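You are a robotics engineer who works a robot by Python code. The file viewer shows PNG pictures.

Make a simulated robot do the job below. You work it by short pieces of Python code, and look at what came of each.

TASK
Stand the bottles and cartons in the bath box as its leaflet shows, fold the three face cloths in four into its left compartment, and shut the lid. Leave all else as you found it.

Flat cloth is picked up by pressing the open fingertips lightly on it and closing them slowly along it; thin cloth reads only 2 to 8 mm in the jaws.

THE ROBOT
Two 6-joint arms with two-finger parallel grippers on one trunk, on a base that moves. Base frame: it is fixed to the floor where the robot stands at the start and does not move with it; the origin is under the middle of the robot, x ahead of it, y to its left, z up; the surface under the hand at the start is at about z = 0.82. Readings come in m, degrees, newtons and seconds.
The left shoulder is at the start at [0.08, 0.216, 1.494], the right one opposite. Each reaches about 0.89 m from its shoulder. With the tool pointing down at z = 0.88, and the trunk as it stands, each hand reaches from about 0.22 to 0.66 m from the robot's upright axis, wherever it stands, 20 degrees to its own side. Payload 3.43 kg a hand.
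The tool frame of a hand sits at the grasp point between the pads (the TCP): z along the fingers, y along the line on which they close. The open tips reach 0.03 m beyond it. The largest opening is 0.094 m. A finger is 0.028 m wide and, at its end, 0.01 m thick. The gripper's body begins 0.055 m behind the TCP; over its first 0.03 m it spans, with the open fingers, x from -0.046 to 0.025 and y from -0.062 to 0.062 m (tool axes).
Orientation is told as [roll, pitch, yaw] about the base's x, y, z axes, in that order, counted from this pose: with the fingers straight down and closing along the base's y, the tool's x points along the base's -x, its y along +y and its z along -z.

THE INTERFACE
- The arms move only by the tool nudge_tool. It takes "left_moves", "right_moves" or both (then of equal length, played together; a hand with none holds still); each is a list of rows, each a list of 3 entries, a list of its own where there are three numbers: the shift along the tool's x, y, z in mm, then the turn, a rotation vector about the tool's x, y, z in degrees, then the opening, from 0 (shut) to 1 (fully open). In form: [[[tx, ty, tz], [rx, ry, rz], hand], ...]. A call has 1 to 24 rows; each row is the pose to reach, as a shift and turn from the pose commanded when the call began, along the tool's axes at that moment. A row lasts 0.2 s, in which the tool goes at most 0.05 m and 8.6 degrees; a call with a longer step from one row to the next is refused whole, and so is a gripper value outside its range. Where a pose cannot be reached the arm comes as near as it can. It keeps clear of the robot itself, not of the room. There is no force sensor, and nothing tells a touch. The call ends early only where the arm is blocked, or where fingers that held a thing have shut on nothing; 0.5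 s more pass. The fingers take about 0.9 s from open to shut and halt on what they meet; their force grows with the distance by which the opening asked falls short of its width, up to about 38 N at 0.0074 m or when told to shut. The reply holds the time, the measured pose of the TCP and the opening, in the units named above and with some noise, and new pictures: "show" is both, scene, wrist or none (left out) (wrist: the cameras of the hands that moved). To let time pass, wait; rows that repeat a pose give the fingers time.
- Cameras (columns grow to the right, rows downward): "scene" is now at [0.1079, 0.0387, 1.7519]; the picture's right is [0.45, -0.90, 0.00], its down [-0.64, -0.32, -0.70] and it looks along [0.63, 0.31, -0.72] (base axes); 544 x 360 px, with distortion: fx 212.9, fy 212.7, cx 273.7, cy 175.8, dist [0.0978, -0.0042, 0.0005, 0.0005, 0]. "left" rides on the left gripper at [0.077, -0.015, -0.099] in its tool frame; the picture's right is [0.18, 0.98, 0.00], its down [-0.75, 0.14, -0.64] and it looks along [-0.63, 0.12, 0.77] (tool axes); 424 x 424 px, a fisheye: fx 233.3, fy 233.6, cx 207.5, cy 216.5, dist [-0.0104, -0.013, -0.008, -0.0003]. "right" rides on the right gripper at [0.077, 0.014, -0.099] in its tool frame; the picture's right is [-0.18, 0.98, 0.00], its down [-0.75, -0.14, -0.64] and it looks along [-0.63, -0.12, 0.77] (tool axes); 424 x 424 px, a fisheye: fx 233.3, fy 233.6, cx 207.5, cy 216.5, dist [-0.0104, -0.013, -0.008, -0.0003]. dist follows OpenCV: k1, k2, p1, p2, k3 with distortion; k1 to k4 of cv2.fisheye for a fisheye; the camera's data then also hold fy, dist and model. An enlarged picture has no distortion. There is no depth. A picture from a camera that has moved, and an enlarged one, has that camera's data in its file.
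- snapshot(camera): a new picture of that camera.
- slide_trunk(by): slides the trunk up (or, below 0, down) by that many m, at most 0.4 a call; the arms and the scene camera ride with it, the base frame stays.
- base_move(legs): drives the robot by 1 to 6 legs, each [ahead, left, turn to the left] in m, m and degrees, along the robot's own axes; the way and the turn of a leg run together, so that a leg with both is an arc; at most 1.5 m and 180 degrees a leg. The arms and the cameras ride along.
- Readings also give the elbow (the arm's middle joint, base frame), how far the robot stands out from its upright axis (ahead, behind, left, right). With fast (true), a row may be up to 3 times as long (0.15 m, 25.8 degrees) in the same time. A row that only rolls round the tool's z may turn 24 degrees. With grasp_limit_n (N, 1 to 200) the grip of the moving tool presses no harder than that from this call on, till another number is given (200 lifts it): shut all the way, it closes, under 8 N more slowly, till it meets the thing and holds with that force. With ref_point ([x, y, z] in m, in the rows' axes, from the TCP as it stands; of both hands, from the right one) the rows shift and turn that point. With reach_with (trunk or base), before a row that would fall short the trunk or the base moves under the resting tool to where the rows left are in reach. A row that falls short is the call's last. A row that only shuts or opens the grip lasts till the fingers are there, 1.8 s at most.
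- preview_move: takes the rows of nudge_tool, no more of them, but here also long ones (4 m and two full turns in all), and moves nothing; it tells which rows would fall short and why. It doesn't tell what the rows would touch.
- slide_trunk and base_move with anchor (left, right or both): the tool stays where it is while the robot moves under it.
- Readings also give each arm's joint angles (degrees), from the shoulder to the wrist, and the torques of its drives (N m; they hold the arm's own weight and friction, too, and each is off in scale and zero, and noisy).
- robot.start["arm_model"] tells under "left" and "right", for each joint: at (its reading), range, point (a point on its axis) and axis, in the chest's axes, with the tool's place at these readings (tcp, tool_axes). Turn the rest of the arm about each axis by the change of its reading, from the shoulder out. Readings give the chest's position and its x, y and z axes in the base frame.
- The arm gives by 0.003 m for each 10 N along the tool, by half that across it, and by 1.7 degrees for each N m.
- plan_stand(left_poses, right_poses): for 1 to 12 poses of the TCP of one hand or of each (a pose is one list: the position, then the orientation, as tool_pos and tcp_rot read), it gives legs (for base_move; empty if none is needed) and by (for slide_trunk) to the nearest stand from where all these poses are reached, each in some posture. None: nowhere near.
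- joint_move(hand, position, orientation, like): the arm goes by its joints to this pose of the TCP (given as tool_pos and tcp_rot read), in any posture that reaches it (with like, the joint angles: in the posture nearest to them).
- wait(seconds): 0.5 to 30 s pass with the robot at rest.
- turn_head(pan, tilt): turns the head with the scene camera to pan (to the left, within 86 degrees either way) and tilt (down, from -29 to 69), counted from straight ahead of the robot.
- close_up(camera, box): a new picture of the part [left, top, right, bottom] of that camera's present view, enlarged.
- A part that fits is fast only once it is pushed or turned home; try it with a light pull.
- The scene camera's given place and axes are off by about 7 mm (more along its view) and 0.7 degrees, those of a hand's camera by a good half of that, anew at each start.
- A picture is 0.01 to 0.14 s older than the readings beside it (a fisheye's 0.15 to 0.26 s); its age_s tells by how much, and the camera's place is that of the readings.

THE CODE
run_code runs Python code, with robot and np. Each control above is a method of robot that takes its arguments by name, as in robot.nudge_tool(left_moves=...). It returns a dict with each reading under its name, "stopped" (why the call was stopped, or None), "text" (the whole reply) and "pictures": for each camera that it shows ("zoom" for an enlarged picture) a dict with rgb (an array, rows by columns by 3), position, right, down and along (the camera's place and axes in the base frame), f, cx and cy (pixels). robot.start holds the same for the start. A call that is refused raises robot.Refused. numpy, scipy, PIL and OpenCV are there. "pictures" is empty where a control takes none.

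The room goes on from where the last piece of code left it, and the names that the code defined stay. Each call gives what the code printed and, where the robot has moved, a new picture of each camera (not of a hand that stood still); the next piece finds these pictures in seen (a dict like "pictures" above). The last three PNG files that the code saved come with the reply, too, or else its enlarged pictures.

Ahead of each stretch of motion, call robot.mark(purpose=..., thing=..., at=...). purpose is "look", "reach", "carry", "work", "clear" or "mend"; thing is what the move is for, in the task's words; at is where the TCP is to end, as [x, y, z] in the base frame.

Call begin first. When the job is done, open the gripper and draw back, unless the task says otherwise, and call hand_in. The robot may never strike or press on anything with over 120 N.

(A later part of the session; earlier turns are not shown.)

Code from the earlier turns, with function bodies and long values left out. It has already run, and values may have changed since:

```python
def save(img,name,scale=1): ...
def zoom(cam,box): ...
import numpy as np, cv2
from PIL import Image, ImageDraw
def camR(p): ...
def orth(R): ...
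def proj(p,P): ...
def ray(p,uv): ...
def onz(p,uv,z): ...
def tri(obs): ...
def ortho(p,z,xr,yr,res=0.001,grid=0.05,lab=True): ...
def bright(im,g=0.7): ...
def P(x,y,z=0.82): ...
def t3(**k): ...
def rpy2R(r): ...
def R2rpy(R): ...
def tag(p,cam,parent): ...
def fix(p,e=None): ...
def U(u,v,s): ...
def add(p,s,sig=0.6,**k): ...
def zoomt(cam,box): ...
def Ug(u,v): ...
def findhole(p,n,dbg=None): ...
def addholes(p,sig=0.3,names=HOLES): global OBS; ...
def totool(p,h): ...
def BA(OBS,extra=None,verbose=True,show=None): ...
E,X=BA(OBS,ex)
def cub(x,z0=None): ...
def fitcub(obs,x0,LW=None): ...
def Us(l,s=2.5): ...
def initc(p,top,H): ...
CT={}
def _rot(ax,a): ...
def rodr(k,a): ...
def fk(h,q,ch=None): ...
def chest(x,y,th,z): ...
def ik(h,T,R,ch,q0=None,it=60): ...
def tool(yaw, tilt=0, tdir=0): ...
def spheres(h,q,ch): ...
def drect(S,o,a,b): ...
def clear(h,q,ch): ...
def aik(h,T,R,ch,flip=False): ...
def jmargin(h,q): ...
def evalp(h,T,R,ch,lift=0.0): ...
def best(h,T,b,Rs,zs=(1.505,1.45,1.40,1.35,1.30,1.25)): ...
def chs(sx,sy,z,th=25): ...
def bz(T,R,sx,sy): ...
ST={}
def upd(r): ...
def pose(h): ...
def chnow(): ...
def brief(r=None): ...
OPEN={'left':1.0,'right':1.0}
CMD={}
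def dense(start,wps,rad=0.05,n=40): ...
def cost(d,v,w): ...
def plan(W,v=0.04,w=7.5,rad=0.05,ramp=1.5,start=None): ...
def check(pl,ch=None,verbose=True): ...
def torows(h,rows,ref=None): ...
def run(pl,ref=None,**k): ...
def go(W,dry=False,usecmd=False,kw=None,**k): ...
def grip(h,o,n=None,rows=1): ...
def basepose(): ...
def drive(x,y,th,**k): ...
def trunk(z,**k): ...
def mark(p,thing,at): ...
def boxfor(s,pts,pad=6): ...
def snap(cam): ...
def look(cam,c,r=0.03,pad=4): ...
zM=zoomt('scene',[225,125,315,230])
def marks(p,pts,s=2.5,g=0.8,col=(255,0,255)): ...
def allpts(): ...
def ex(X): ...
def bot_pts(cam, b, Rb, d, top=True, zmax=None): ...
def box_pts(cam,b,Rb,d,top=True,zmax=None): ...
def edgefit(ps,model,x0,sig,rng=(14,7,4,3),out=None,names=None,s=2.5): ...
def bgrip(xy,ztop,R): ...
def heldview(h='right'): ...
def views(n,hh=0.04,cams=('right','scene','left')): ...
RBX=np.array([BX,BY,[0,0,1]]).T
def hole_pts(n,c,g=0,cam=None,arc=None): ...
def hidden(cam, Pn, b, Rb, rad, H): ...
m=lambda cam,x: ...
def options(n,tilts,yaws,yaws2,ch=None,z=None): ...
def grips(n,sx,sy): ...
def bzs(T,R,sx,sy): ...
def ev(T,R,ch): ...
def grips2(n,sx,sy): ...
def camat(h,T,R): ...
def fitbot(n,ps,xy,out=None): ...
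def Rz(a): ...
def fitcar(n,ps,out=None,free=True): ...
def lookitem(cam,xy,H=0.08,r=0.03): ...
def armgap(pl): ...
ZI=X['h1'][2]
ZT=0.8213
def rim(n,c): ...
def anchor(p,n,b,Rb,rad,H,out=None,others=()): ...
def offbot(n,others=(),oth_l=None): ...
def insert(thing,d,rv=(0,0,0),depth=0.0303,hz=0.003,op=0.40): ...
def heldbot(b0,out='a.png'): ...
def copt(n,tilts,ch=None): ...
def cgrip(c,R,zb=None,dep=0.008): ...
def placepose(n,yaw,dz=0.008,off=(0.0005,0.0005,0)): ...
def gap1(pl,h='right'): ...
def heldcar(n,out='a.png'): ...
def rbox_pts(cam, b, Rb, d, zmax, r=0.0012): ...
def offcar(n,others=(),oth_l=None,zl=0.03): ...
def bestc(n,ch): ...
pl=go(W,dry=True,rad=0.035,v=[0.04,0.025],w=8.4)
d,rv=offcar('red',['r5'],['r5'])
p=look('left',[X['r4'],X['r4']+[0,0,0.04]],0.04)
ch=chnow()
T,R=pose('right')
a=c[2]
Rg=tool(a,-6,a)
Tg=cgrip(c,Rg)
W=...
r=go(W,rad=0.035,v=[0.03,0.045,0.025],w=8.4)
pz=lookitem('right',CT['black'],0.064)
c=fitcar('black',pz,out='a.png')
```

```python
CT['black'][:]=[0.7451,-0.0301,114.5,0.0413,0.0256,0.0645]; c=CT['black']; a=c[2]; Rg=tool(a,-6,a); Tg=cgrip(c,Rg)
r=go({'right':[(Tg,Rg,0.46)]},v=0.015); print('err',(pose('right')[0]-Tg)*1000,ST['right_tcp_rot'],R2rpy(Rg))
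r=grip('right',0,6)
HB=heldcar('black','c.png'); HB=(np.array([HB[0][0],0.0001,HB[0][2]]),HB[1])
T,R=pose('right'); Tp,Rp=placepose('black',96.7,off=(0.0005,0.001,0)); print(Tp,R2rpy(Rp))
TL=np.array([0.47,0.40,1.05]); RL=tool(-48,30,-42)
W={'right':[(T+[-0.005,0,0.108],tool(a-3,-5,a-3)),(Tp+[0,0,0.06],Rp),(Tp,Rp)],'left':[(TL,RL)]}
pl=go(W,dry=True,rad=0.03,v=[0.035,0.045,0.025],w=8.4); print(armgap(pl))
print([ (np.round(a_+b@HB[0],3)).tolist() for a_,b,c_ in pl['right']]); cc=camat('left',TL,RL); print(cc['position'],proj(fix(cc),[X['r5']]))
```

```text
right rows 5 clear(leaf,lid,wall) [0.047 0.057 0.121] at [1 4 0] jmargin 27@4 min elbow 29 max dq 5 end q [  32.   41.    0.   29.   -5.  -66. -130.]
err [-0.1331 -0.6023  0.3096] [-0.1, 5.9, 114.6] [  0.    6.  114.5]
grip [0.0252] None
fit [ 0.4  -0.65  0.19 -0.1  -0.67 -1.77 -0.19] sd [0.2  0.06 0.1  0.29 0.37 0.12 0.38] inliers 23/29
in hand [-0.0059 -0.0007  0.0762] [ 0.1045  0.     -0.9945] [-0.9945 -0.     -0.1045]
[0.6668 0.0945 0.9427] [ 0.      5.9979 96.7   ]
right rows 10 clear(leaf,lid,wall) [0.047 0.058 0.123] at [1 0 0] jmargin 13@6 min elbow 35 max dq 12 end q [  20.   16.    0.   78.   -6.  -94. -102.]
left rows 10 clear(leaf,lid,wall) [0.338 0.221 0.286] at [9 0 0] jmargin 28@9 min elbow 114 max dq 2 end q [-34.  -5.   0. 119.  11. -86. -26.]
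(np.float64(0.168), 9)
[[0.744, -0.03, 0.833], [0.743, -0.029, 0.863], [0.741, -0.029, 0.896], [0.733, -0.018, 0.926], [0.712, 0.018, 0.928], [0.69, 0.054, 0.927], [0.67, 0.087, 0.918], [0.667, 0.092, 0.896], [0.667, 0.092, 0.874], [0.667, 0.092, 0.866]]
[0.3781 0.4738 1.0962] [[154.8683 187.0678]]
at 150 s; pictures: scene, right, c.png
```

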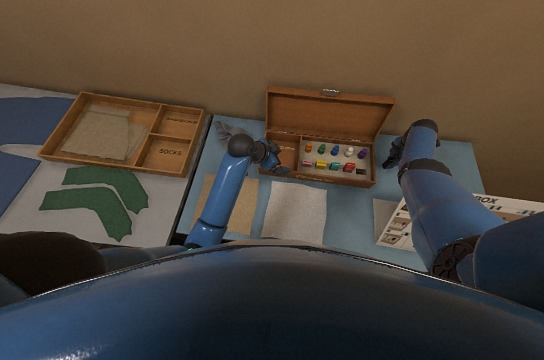

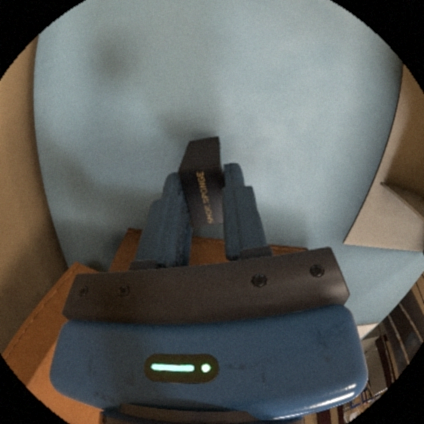

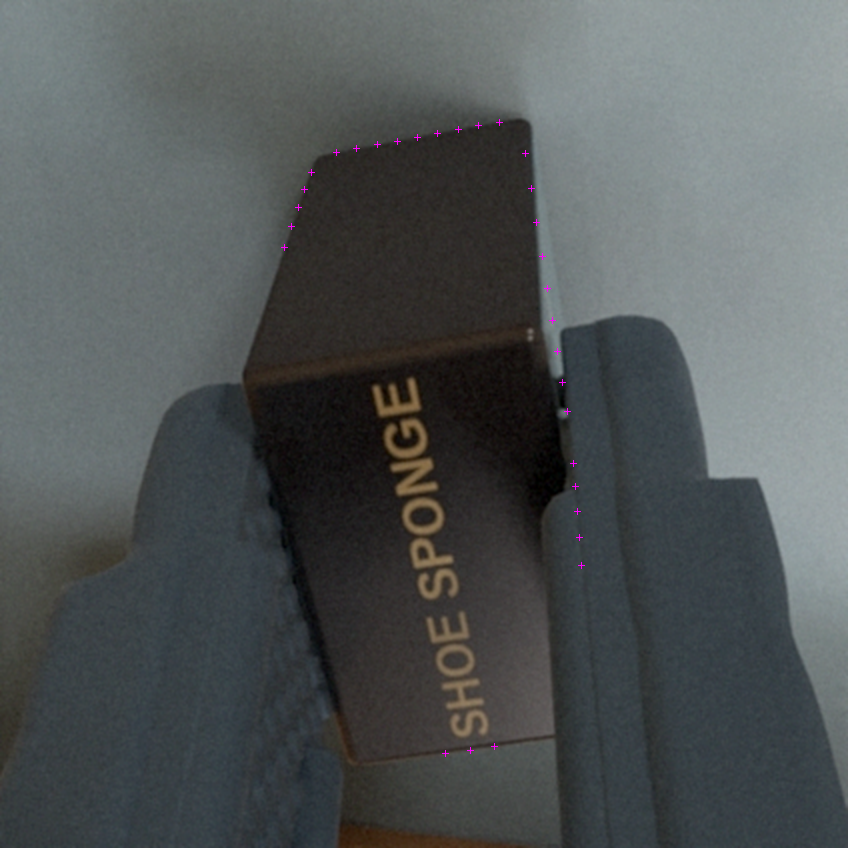

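```python
mark('carry','black carton',Tp)
r=run(pl); brief(r)
d,rv=offcar('black',[],[]); print(d,rv)
```

```text
t 152.1 stopped: None | chest [0.078, 0.3467, 1.4935] base [0.0789, 0.3492, 14.2]
  left [0.4702, 0.4001, 1.0502] [3.7, -29.7, -49.1] w 0.0941 q [-34.6, -4.8, 0.0, 119.4, 10.6, -86.5, -26.0] tq [0.27, 7.6, 0.09, 7.07, 0.32, 0.53, -0.01]
  right [0.667, 0.0947, 0.9422] [0.0, 6.3, 96.5] w 0.0252 q [19.5, 16.4, 0.0, 78.4, -6.2, -93.5, -102.1] tq [-0.47, 15.06, 0.62, 8.21, -0.08, 0.12, 0.08]
fit [ 0.32  0.04  0.   -0.  ] sd [0.2  1.49 0.7  0.1 ] inliers 7/8
fit [-2.08  1.77 -0.82  0.09] sd [1.45 1.96 1.25 0.13] inliers 15/17
from the grip: bottom - slot (box axes) [0.4871 0.6608 7.5009]
fit [-0.13  0.62 -0.5  -0.02 -0.27  0.07] sd [0.08 0.07 0.13 0.14 0.27 0.19] inliers 31/39
both: bottom - slot (box axes, mm) [0.3575 1.2782 7.0053] yaw 96.6 axis [-0.0004  0.0005  1.    ]
[0.0002 0.0013 0.007 ] [-0.0289 -0.0211 -0.1343]
at 152 s; pictures: scene, right, left, a.png, b.png
```

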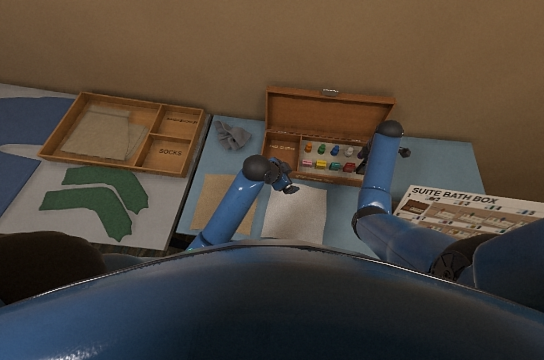

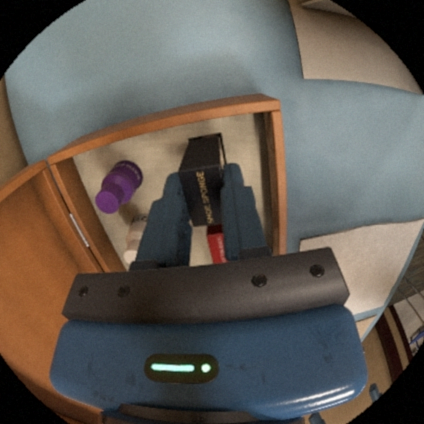

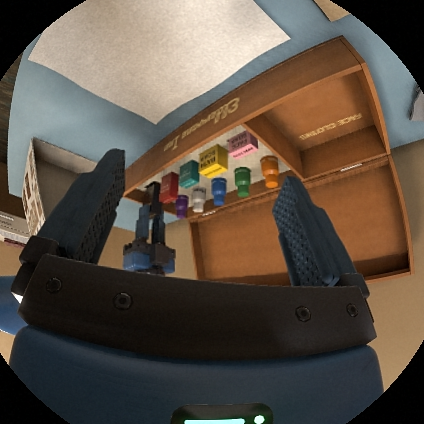

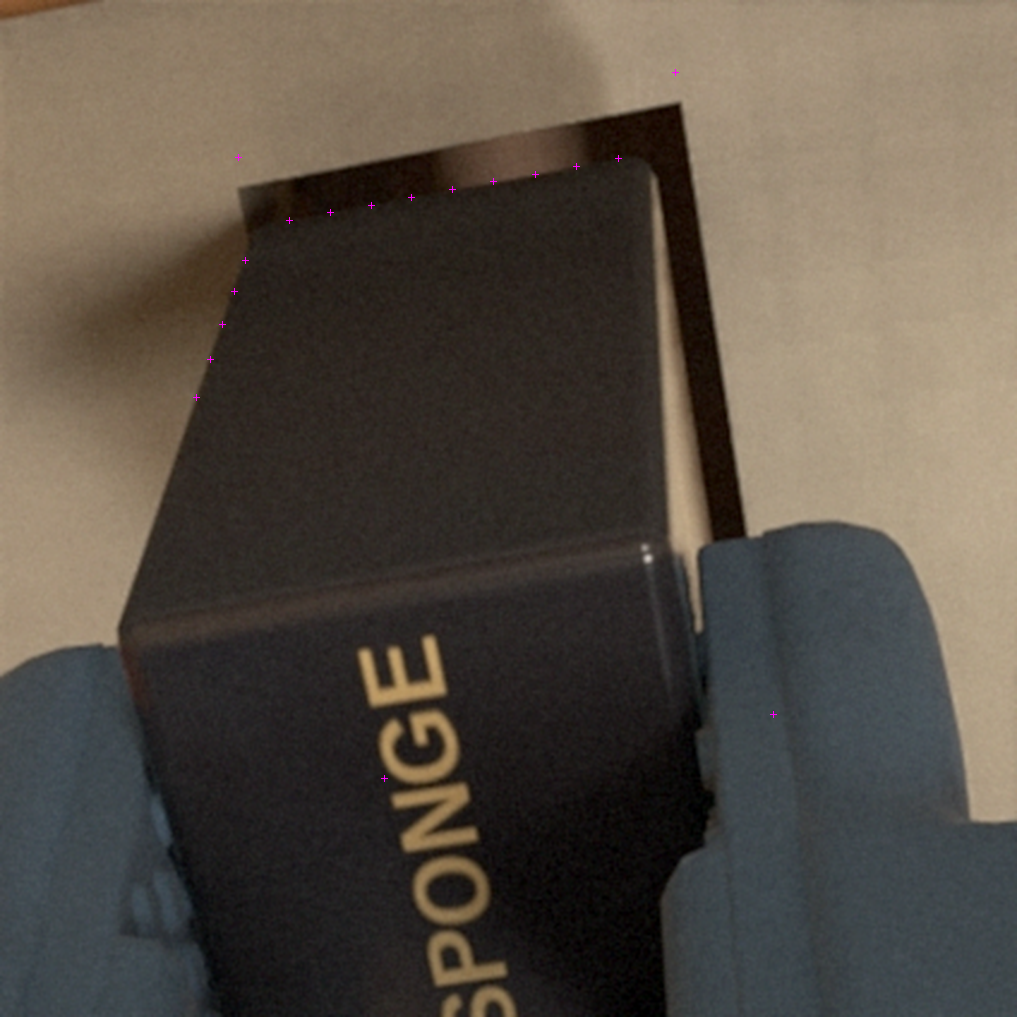

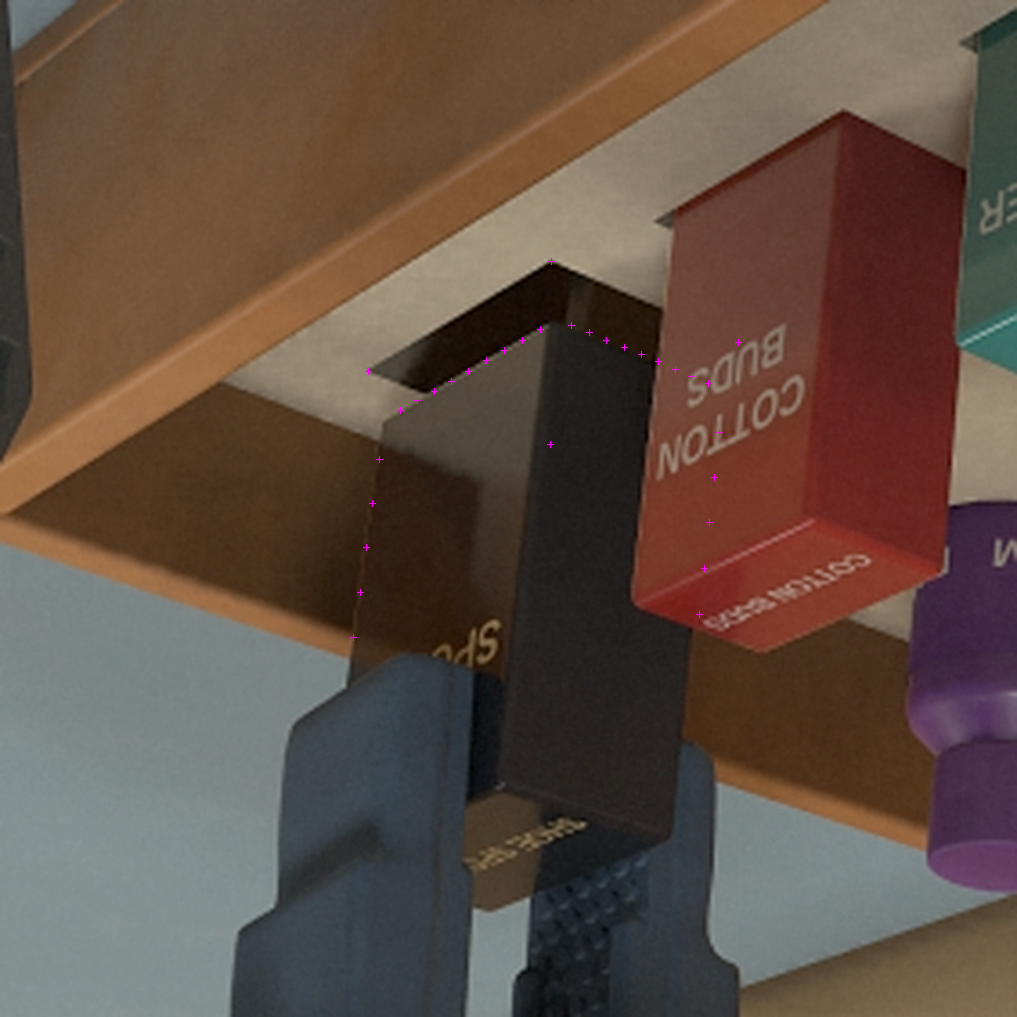

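```python
r=insert('black carton',RBX@np.array([0.0004,-0.0002,0.007]),depth=0.029)
p=look('left',[X['r5'],X['r5']+[0,0,0.04]],0.04); save(p['rgb'],'b.png',2)
G2=look('scene',[0.72,0.74,0.84],0.10); save(bright(G2['rgb'],.65),'a.png',2.5)
sw=zoomt('scene',[185,110,345,250]); save(bright(ortho(fix(sw),ZT,(0.2,0.9),(0.1,0.9),0.0008,0.05),.7),'c.png')
```

```text
right rows 8 clear(leaf,lid,wall) [0.075 0.074 0.183] at [7 7 0] jmargin 22@0 min elbow 71 max dq 2 end q [  19.   17.    0.   71.   -6.  -87. -101.]
t 154.0 stopped: None | chest [0.0782, 0.3466, 1.4935] base [0.0789, 0.3492, 14.2]
  left [0.4704, 0.4, 1.0499] [3.7, -29.7, -49.1] w 0.0941 q [-34.5, -4.7, 0.0, 119.3, 10.6, -86.4, -26.0] tq [0.0, 7.69, 0.34, 7.43, 0.18, 0.55, -0.02]
  right [0.6668, 0.0953, 0.9056] [0.1, 6.3, 96.6] w 0.0252 q [19.4, 16.9, 0.0, 71.1, -6.2, -86.8, -101.3] tq [-0.42, 15.08, 0.31, 7.83, -0.04, 0.23, 0.02]
err [ 0.2206  0.448  -0.6   ]
at 154 s; pictures: scene, right, b.png, a.png, c.png
```

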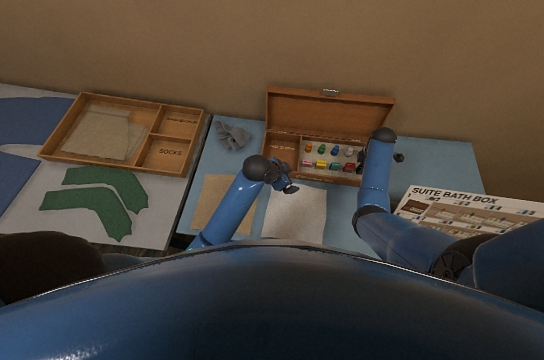

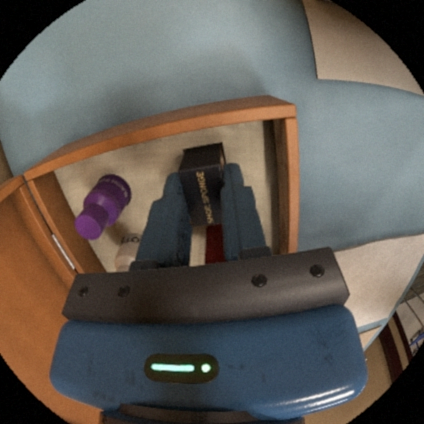

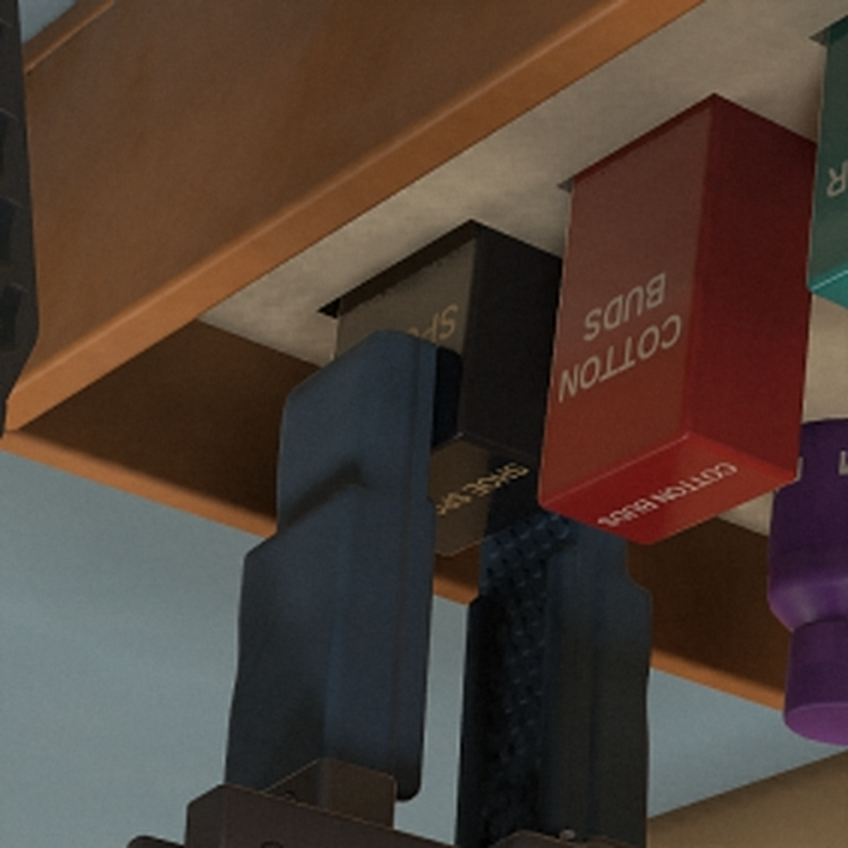

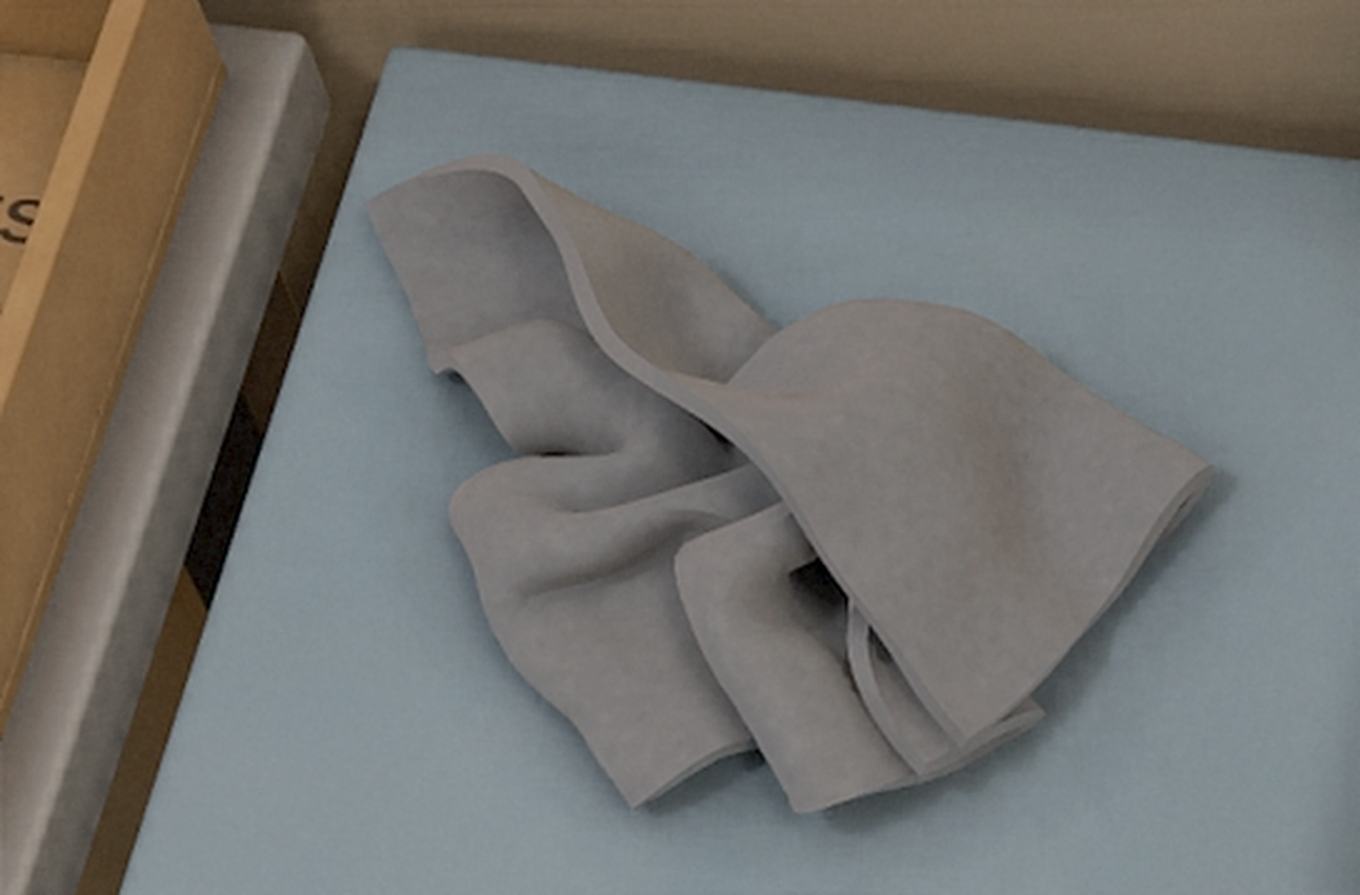

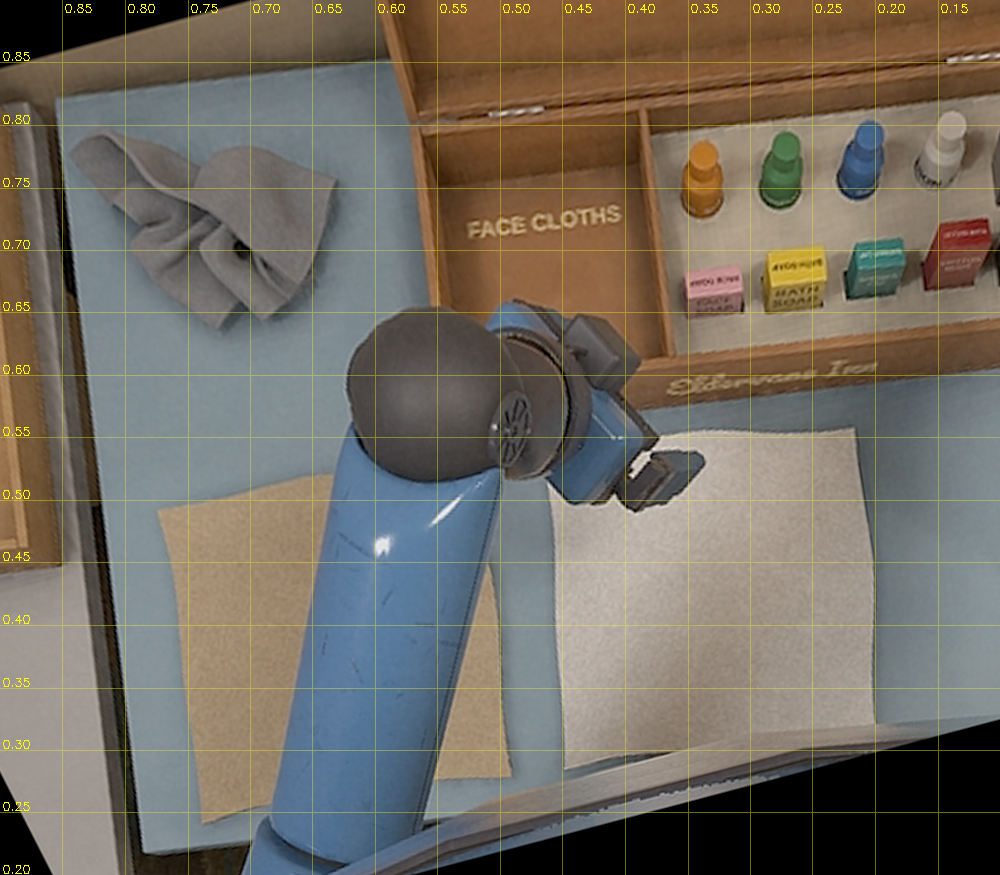

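```python
def outline(p,seed,z,xr,yr,tol=0.045,res=0.001):
    im=ortho(fix(p),z,xr,yr,res,0).astype(np.float32); im=cv2.GaussianBlur(im,(0,0),1.0); ch=(im[...,0]-im[...,2])/(im.sum(2)+1)
    m=(ch>0.0).astype(np.uint8); k,lab=cv2.connectedComponents(m); l=lab[int((xr[1]-seed[0])/res),int((yr[1]-seed[1])/res)]
    cs,_=cv2.findContours((lab==l).astype(np.uint8),cv2.RETR_EXTERNAL,cv2.CHAIN_APPROX_NONE); c=max(cs,key=len)[:,0]
    return np.stack([xr[1]-c[:,1]*res,yr[1]-c[:,0]*res],1)
def corners(o):
    return {k:o[np.argmax(o@np.array(d))].round(4) for k,d in dict(FL=(1,1),FR=(1,-1),NL=(-1,1),NR=(-1,-1)).items()}
pl_=zoomt('left',[0,0,424,424]); sL=snap('left')
a=ortho(fix(pl_),ZT+0.003,(0.2,0.65),(0.15,0.55),0.0006,0.05); b=ortho(fix(zM),ZT+0.003,(0.2,0.65),(0.15,0.55),0.0006,0.05)
save(np.hstack([bright(a),bright(b)]),'a.png')
save(bright(ortho(fix(zM),0.8903,(0.52,0.80),(0.33,0.60),0.0004,0.02),.7),'b.png')
ow=outline(pl_,(0.42,0.33),ZT+0.003,(0.27,0.562),(0.17,0.485)); print(corners(ow))
for y in(0.235,0.245,0.30,0.35,0.40,0.435,0.445): s=ow[np.abs(ow[:,1]-y)<0.001]; print(y,s[:,0].min().round(4),s[:,0].max().round(4))
```

```text
{'FL': array([0.533, 0.466]), 'FR': array([0.553, 0.216]), 'NL': array([0.403, 0.46 ]), 'NR': array([0.301, 0.2  ])}
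0.235 0.303 0.554
0.245 0.303 0.553
0.3 0.299 0.553
0.35 0.317 0.551
0.4 0.356 0.542
0.435 0.383 0.537
0.445 0.391 0.536
at 154 s; pictures: a.png, b.png
```

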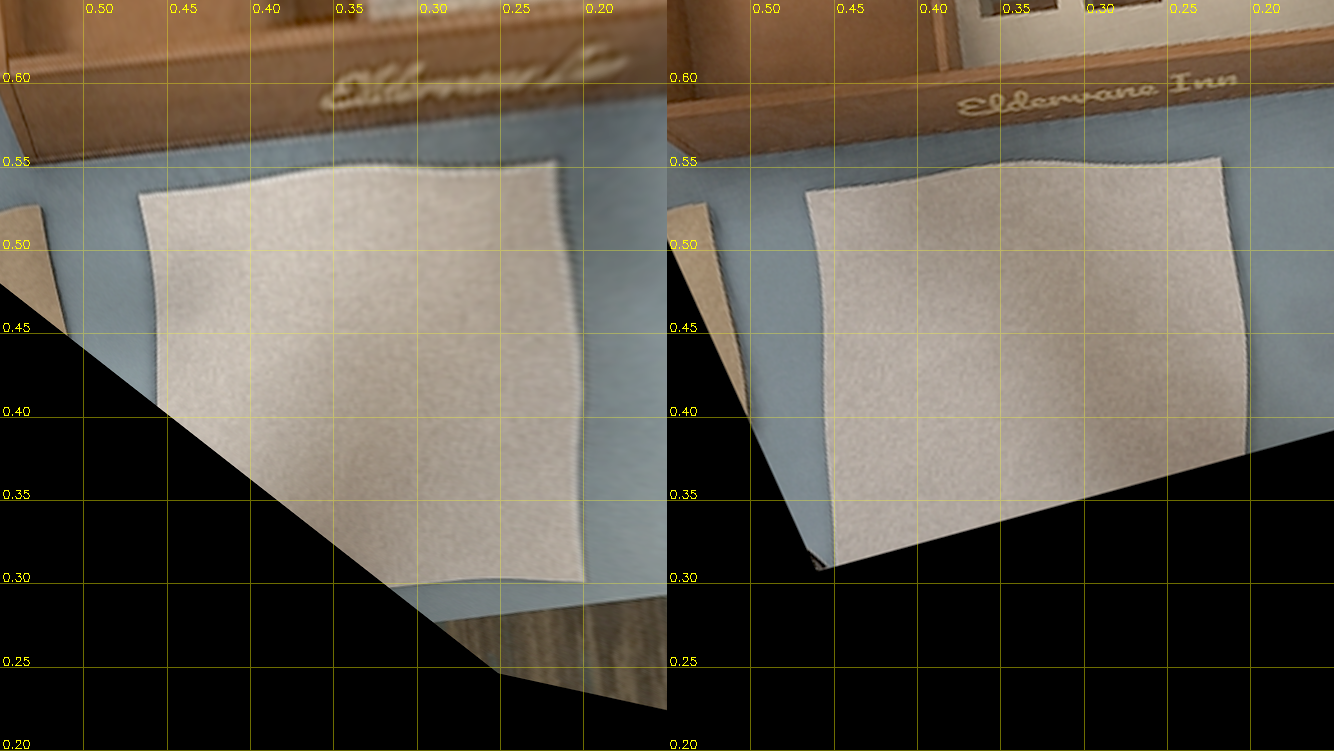

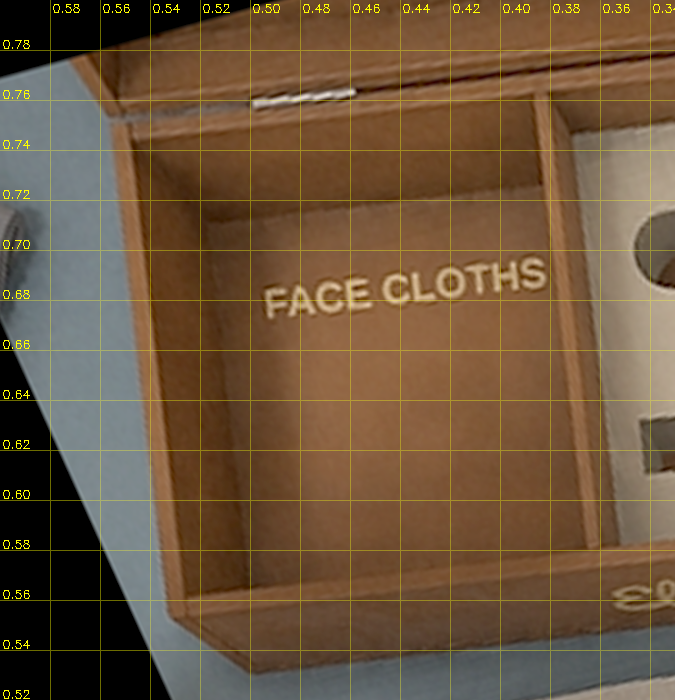

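```python
T,R=pose('right'); mark('clear','black carton',T); r=grip('right',0.40)
def dirv(a): return np.array([np.cos(np.radians(a)),np.sin(np.radians(a)),0])
chF=chest(-0.02,0.33,4,1.385); ch=chnow()
aW=4.0; u=dirv(aW); EW={'left':np.array([0.537,0.443,0]),'right':np.array([0.553,0.239,0])}
RW={'left':tool(aW-90),'right':tool(aW+90)}
PG={h:EW[h]-0.028*u+[0,0,0.93] for h in EW}
def unride(T,R,chA,chB): D=chA[1]@chB[1].T; return D@(T-chB[0])+chA[0],D@R
B4={h:unride(PG[h],RW[h],ch,chF) for h in EW}; print({h:(B4[h][0],R2rpy(B4[h][1])) for h in B4})
T,R=pose('right')
W={'right':[(T+[0,0.006,0.10],R,0.38),(*B4['right'],0.36)],'left':[(*B4['left'],0.36)]}
pl=go(W,dry=True,rad=0.05,v=[0.035,0.045],w=8.4); print(armgap(pl))
for h in EW:
    for dz in(0,-0.078): q=aik(h,PG[h]+[0,0,dz],RW[h],chF); print(h,q.round(0),np.round(clear(h,q,chF),3))
```

```text
grip [0.0372] None
{'left': (array([0.5784, 0.5513, 1.0384]), array([ -0.0113,   0.0043, -75.6052])), 'right': (array([0.6309, 0.3535, 1.0384]), array([  0.0113,  -0.0043, 104.3948]))}
right rows 10 clear(leaf,lid,wall) [0.077 0.075 0.183] at [0 0 2] jmargin 4@8 min elbow 74 max dq 6 end q [ -11.   19.    0.   92.   -0. -111.  -79.]
left rows 10 clear(leaf,lid,wall) [0.345 0.15  0.216] at [0 9 9] jmargin 5@9 min elbow 89 max dq 6 end q [ -17.   21.    0.   89.    0. -110.  -73.]
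(np.float64(0.109), 9)
left [ -17.   21.    0.   89.    0. -110.  -73.] [0.378 0.192 0.3  ]
left [-17.  20.   0.  77.   0. -97. -73.] [0.38  0.191 0.3  ]
right [ -11.   19.    0.   92.   -0. -111.  -79.] [0.112 0.2   0.307]
right [-11.  18.   0.  80.  -0. -98. -79.] [0.122 0.199 0.307]
at 155 s; pictures: scene, right
```

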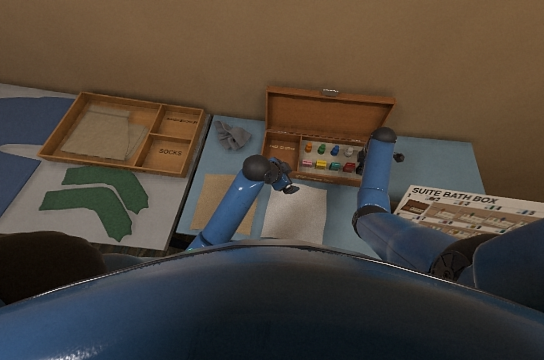

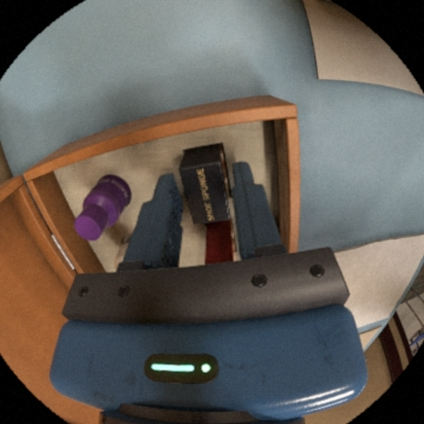

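```python
mark('reach','white face cloth',PG['right'])
r=run(pl)
r=drive(-0.02,0.33,4); 
r=trunk(1.385); brief(r)
def top(cam,xr,yr,z=None,res=0.0006,box=None,g=0.7,grid=0.05):
    z=ZT+0.003 if z is None else z
    if box is None: p=look(cam,[[x,y,z] for x in xr for y in yr],0.005)
    elif box=='raw': p=snap(cam)
    else: p=zoomt(cam,box)
    return bright(ortho(fix(p),z,xr,yr,res,grid),g)
a=top('left',(0.44,0.60),(0.36,0.52),res=0.00025,grid=0.02); b=top('right',(0.44,0.60),(0.16,0.32),res=0.00025,grid=0.02); save(np.hstack([a,b]),'a.png')
save(top('scene',(0.2,0.62),(0.1,0.85),res=0.0007),'b.png')
```

```text
t 161.2 stopped: None | chest [-0.0235, 0.3292, 1.3847] base [-0.0269, 0.3292, 3.9]
  left [0.5055, 0.4401, 0.9304] [0.0, -0.2, -86.1] w 0.0347 q [-17.2, 21.2, 0.0, 89.0, 0.2, -110.2, -72.8] tq [-0.42, 15.26, 0.38, 6.93, 0.03, 0.1, 0.03]
  right [0.5207, 0.2352, 0.9304] [-0.1, 0.0, 93.8] w 0.0333 q [-10.5, 19.3, 0.0, 92.0, 0.0, -111.2, -79.4] tq [-0.2, 15.79, 0.19, 7.69, 0.05, 0.11, 0.09]
at 161 s; pictures: scene, right, left, a.png, b.png
```

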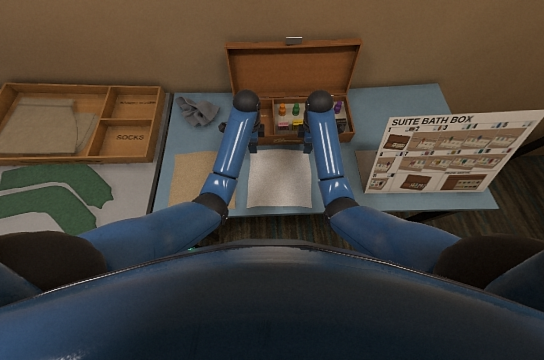

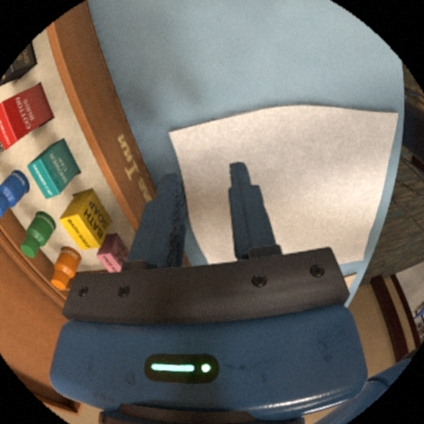

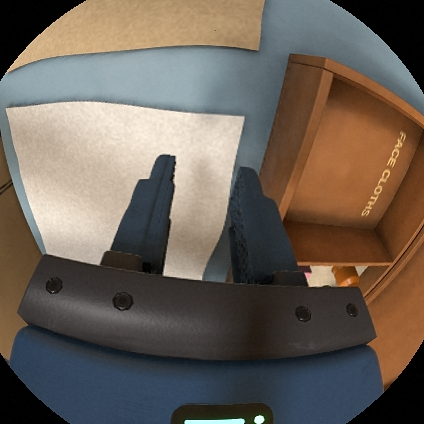

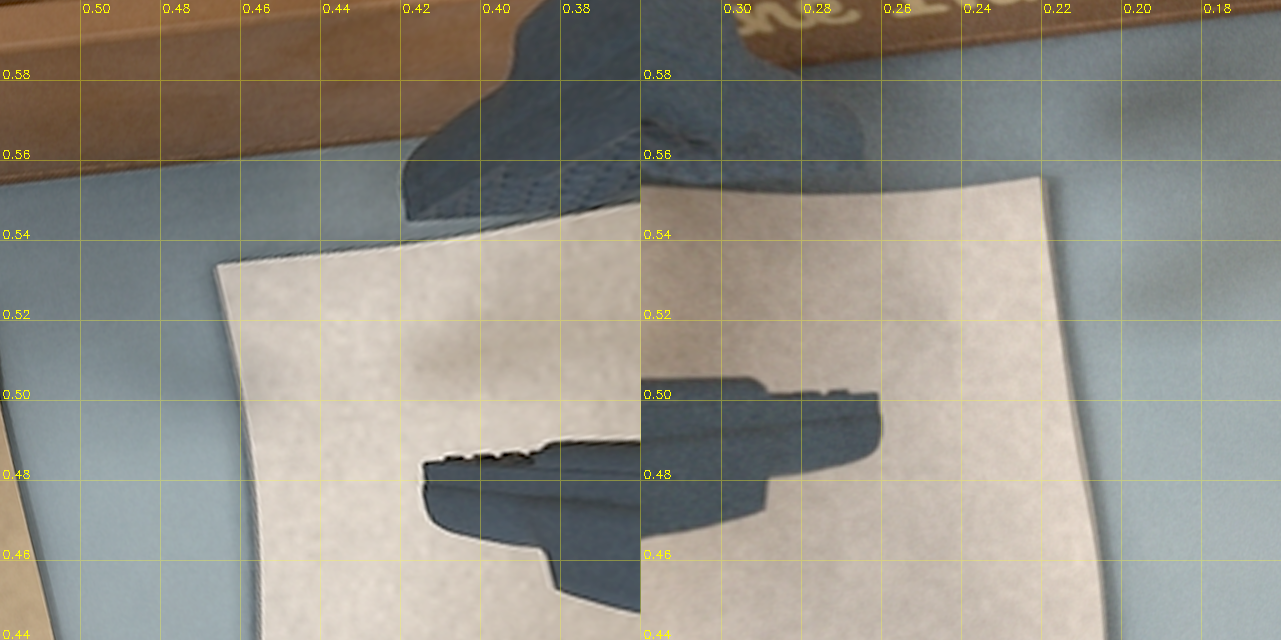

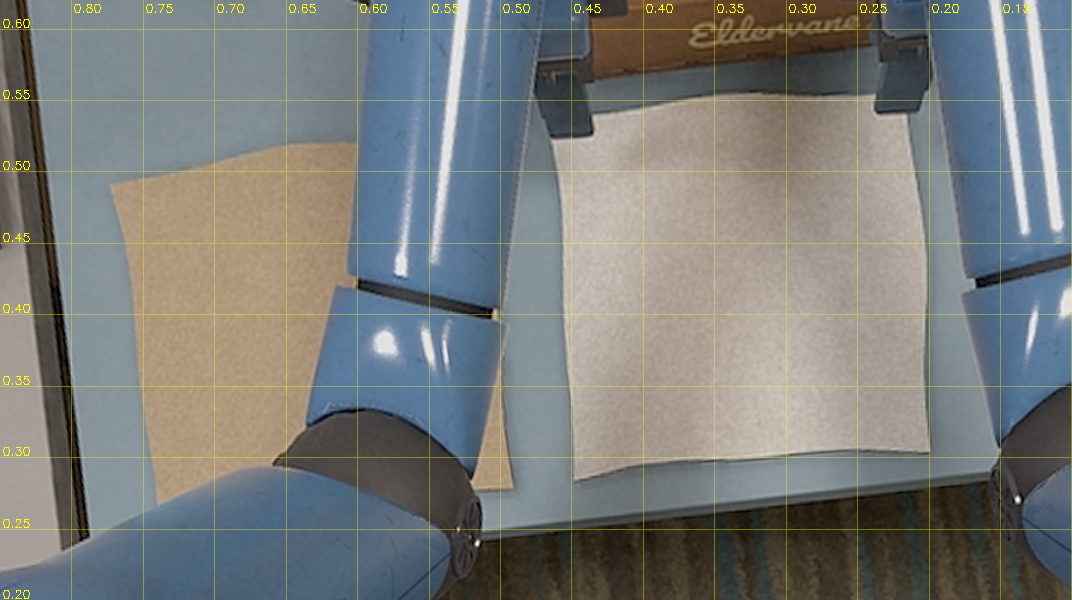

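```python
EW={'left':np.array([0.536,0.443,0]),'right':np.array([0.5535,0.239,0])}
TG={h:EW[h]-(0.006+ST[h+'_gripper_width']/2)*u+[0,0,ZT+0.0305] for h in EW}
mark('reach','white face cloth',TG['right'])
r=go({h:[(TG[h]+[0,0,0.015],RW[h]),(TG[h],RW[h])] for h in TG},v=[0.03,0.006],rad=0.005); brief(r)
for h in TG: print(h,'err',(pose(h)[0]-TG[h])*1000)
def tips(r=0.035,sc=1.6,hs=('left','right')):
    L=[]
    for h in hs:
        T,R=pose(h); p=look(h,T+R@[0,0,0.025],r); L.append(np.rot90(bright(p['rgb'],.75),2))
    return np.array(Image.fromarray(np.hstack(L)).resize((int(424*len(hs)*sc),int(424*sc)),Image.LANCZOS))
save(tips(),'a.png')
```

```text
left rows 7 clear(leaf,lid,wall) [0.378 0.187 0.297] at [0 3 6] jmargin 6@0 min elbow 75 max dq 5 end q [-17.  21.   0.  75.   0. -96. -73.]
right rows 7 clear(leaf,lid,wall) [0.111 0.193 0.301] at [0 3 6] jmargin 5@0 min elbow 78 max dq 5 end q [-10.  19.   0.  78.  -0. -97. -80.]
t 163.3 stopped: None | chest [-0.0245, 0.3293, 1.3848] base [-0.0269, 0.3292, 3.9]
  left [0.5124, 0.4411, 0.8536] [0.3, -0.3, -86.1] w 0.0241 q [-16.8, 20.7, 0.0, 75.7, 0.2, -96.2, -73.1] tq [-0.74, 13.08, 0.08, 6.06, 0.01, 0.23, 0.0]
  right [0.5313, 0.2373, 0.8541] [-0.1, 0.0, 93.8] w 0.033 q [-10.4, 19.5, 0.0, 77.7, 0.0, -97.2, -79.5] tq [-0.4, 13.79, 0.34, 5.62, 0.12, 0.41, 0.05]
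left err [-0.3069 -0.2712  1.8   ]
right err [ 0.3948 -0.12    2.3   ]
at 164 s; pictures: scene, right, left, a.png
```

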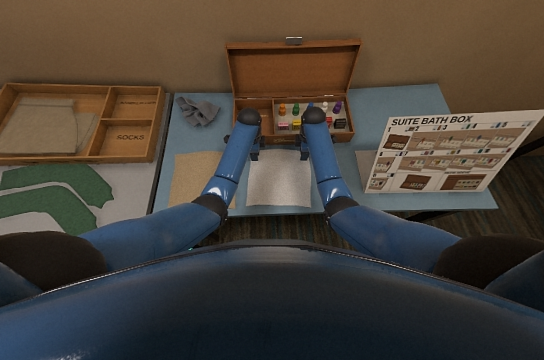

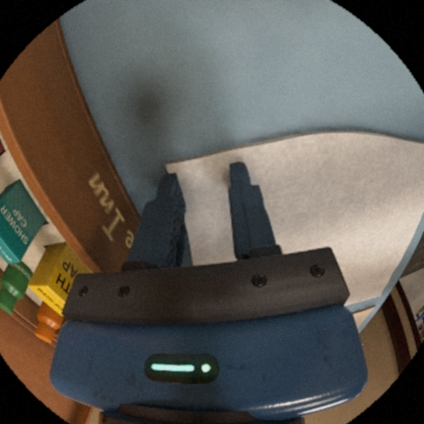

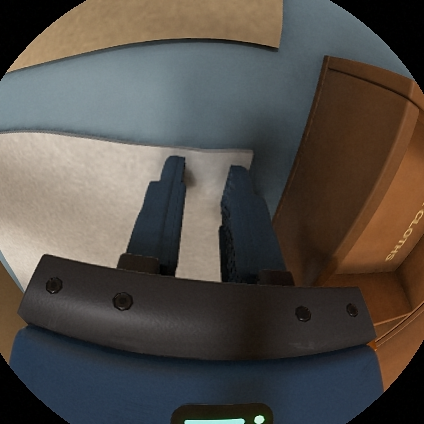

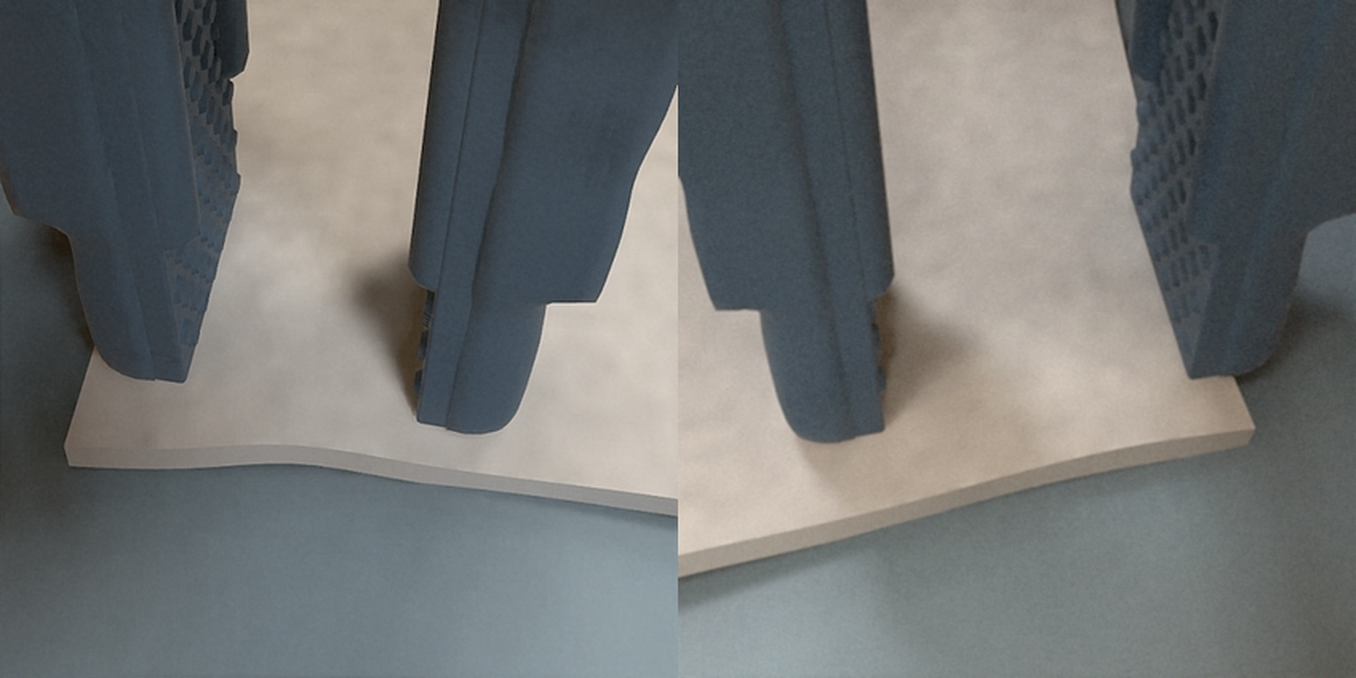

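```python
def pinch(hs,n=20,step=0.045,shift=None):
    w={h:ST[h+'_gripper_width']/0.094 for h in hs}; N=max(2,int(np.ceil((max(w.values())-0.15)/step)))
    rows={}
    for h in hs:
        os_=list(np.linspace(w[h],0.15,N+1)[1:])+[0,0,0,0]; R=CMD[h][1]; sh=np.zeros(3) if shift is None else np.asarray(shift[h],float)
        fr=[min(1,(w[h]-o)/(w[h]-0.08)) for o in os_]
        rows[h+'_moves']=[[[round(float(a),2) for a in R.T@sh*1000*f],[0,0,0],float(round(o,4))] for o,f in zip(os_,fr)]
        CMD[h]=(CMD[h][0]+sh,R); OPEN[h]=0.0
    r=upd(robot.nudge_tool(grasp_limit_n=n,**rows)); print('pinch',[ST[h+'_gripper_width'] for h in hs],r['stopped']); return r
mark('work','white face cloth',TG['right'])
r=pinch(['left','right']); brief(r)
save(tips(),'a.png')
```

```text
pinch [0.0045, 0.0042] None
t 167.3 stopped: None | chest [-0.0246, 0.3293, 1.3847] base [-0.0269, 0.3292, 3.9]
  left [0.5125, 0.4408, 0.8536] [0.0, -0.1, -86.1] w 0.0045 q [-16.9, 21.0, 0.0, 75.4, 0.1, -96.4, -73.1] tq [-0.53, 13.67, 0.57, 5.99, -0.01, 0.14, 0.1]
  right [0.5312, 0.2377, 0.8543] [-0.1, -0.1, 93.8] w 0.0042 q [-10.4, 19.5, 0.0, 77.8, 0.1, -97.2, -79.4] tq [-0.54, 13.84, -0.05, 5.8, 0.1, 0.34, -0.03]
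at 167 s; pictures: scene, right, left, a.png
```

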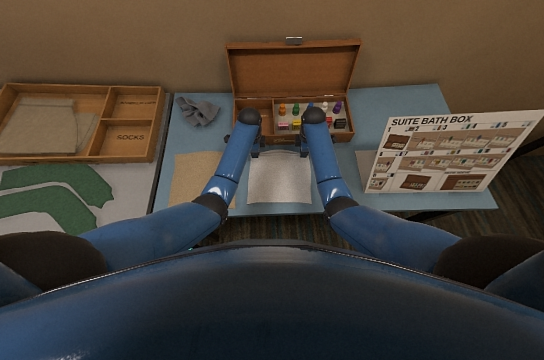

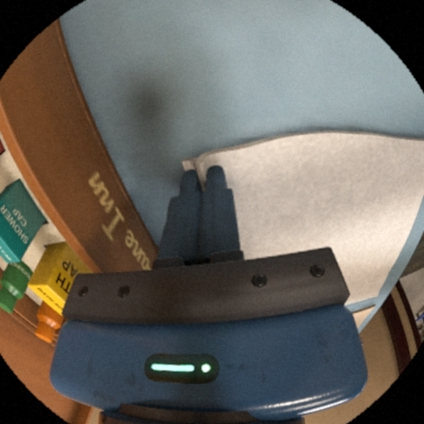

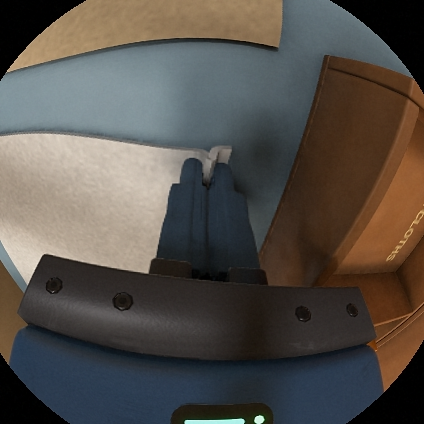

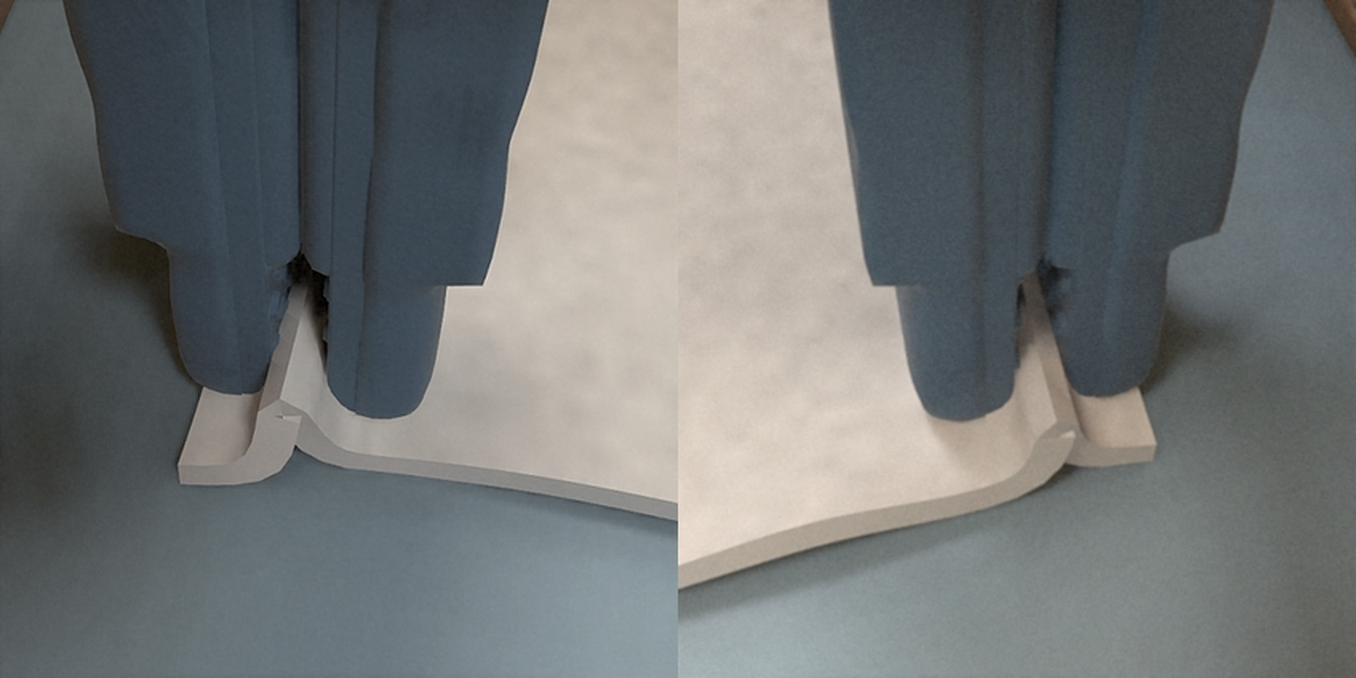

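```python
a=top('scene',(0.25,0.58),(0.16,0.50),res=0.0005); 
b=top('left',(0.25,0.58),(0.34,0.50),res=0.0005,box='raw'); c=top('right',(0.25,0.58),(0.16,0.32),res=0.0005,box='raw'); save(np.hstack([a,b,c]),'a.png')
def tipT(tip,R): return np.asarray(tip,float)-0.03*R[:,2]
def arc(p0,p1,yaw,tdir,tilt,hgt,n=8,t0=0):
    W=[]
    for f in np.linspace(0,1,n+1)[1:]:
        an=np.pi*f; s=(1-np.cos(an))/2; p=p0+(p1-p0)*(0.6*s+0.4*f); p=p+[0,0,hgt*np.sin(an)**0.9 if f<1 else 0]
        R=tool(yaw,t0+(tilt-t0)*f,tdir); W.append((tipT(p,R),R))
    return W
P0={h:pose(h)[0]-[0,0,0.03] for h in('left','right')}
P1={'left':np.array([0.340,0.429,0.840]),'right':np.array([0.358,0.226,0.840])}; YW={'left':aW-90,'right':aW+90}
W={h:arc(P0[h],P1[h],YW[h],aW,45,0.055) for h in P0}
pl=go(W,dry=True,v=0.018,w=5,rad=0.02); print(armgap(pl))
ext={h:pl[h]+[(pl[h][-1][0]-0.055*u+[0,0,0.015],pl[h][-1][1],0.3)] for h in pl}
print(robot.preview_move(**{h+'_moves':torows(h,ext[h]) for h in ext})['text'])
```

```text
left rows 15 clear(leaf,lid,wall) [0.378 0.191 0.3  ] at [4 0 0] jmargin 17@2 min elbow 78 max dq 7 end q [-49. -27.   0. 116. -37. -62. -32.]
right rows 15 clear(leaf,lid,wall) [0.112 0.196 0.305] at [3 0 0] jmargin 17@2 min elbow 80 max dq 7 end q [-34. -32.   0. 119. -30. -52. -45.]
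(np.float64(0.108), 9)
left hand would fall short: row 16 (row 16: the arm would meet the robot's body; short by 0.007 m and 0.0 degrees; no clear posture reaches the last pose from here; it does with the base -0.071 m ahead and 0.071 to the left; it does with the tool turned by [-1.0, 15.0, 0.0] degrees about the base axes; with reach_with the robot looks for a place from which the rows are in reach)
at 167 s; pictures: scene, a.png
```

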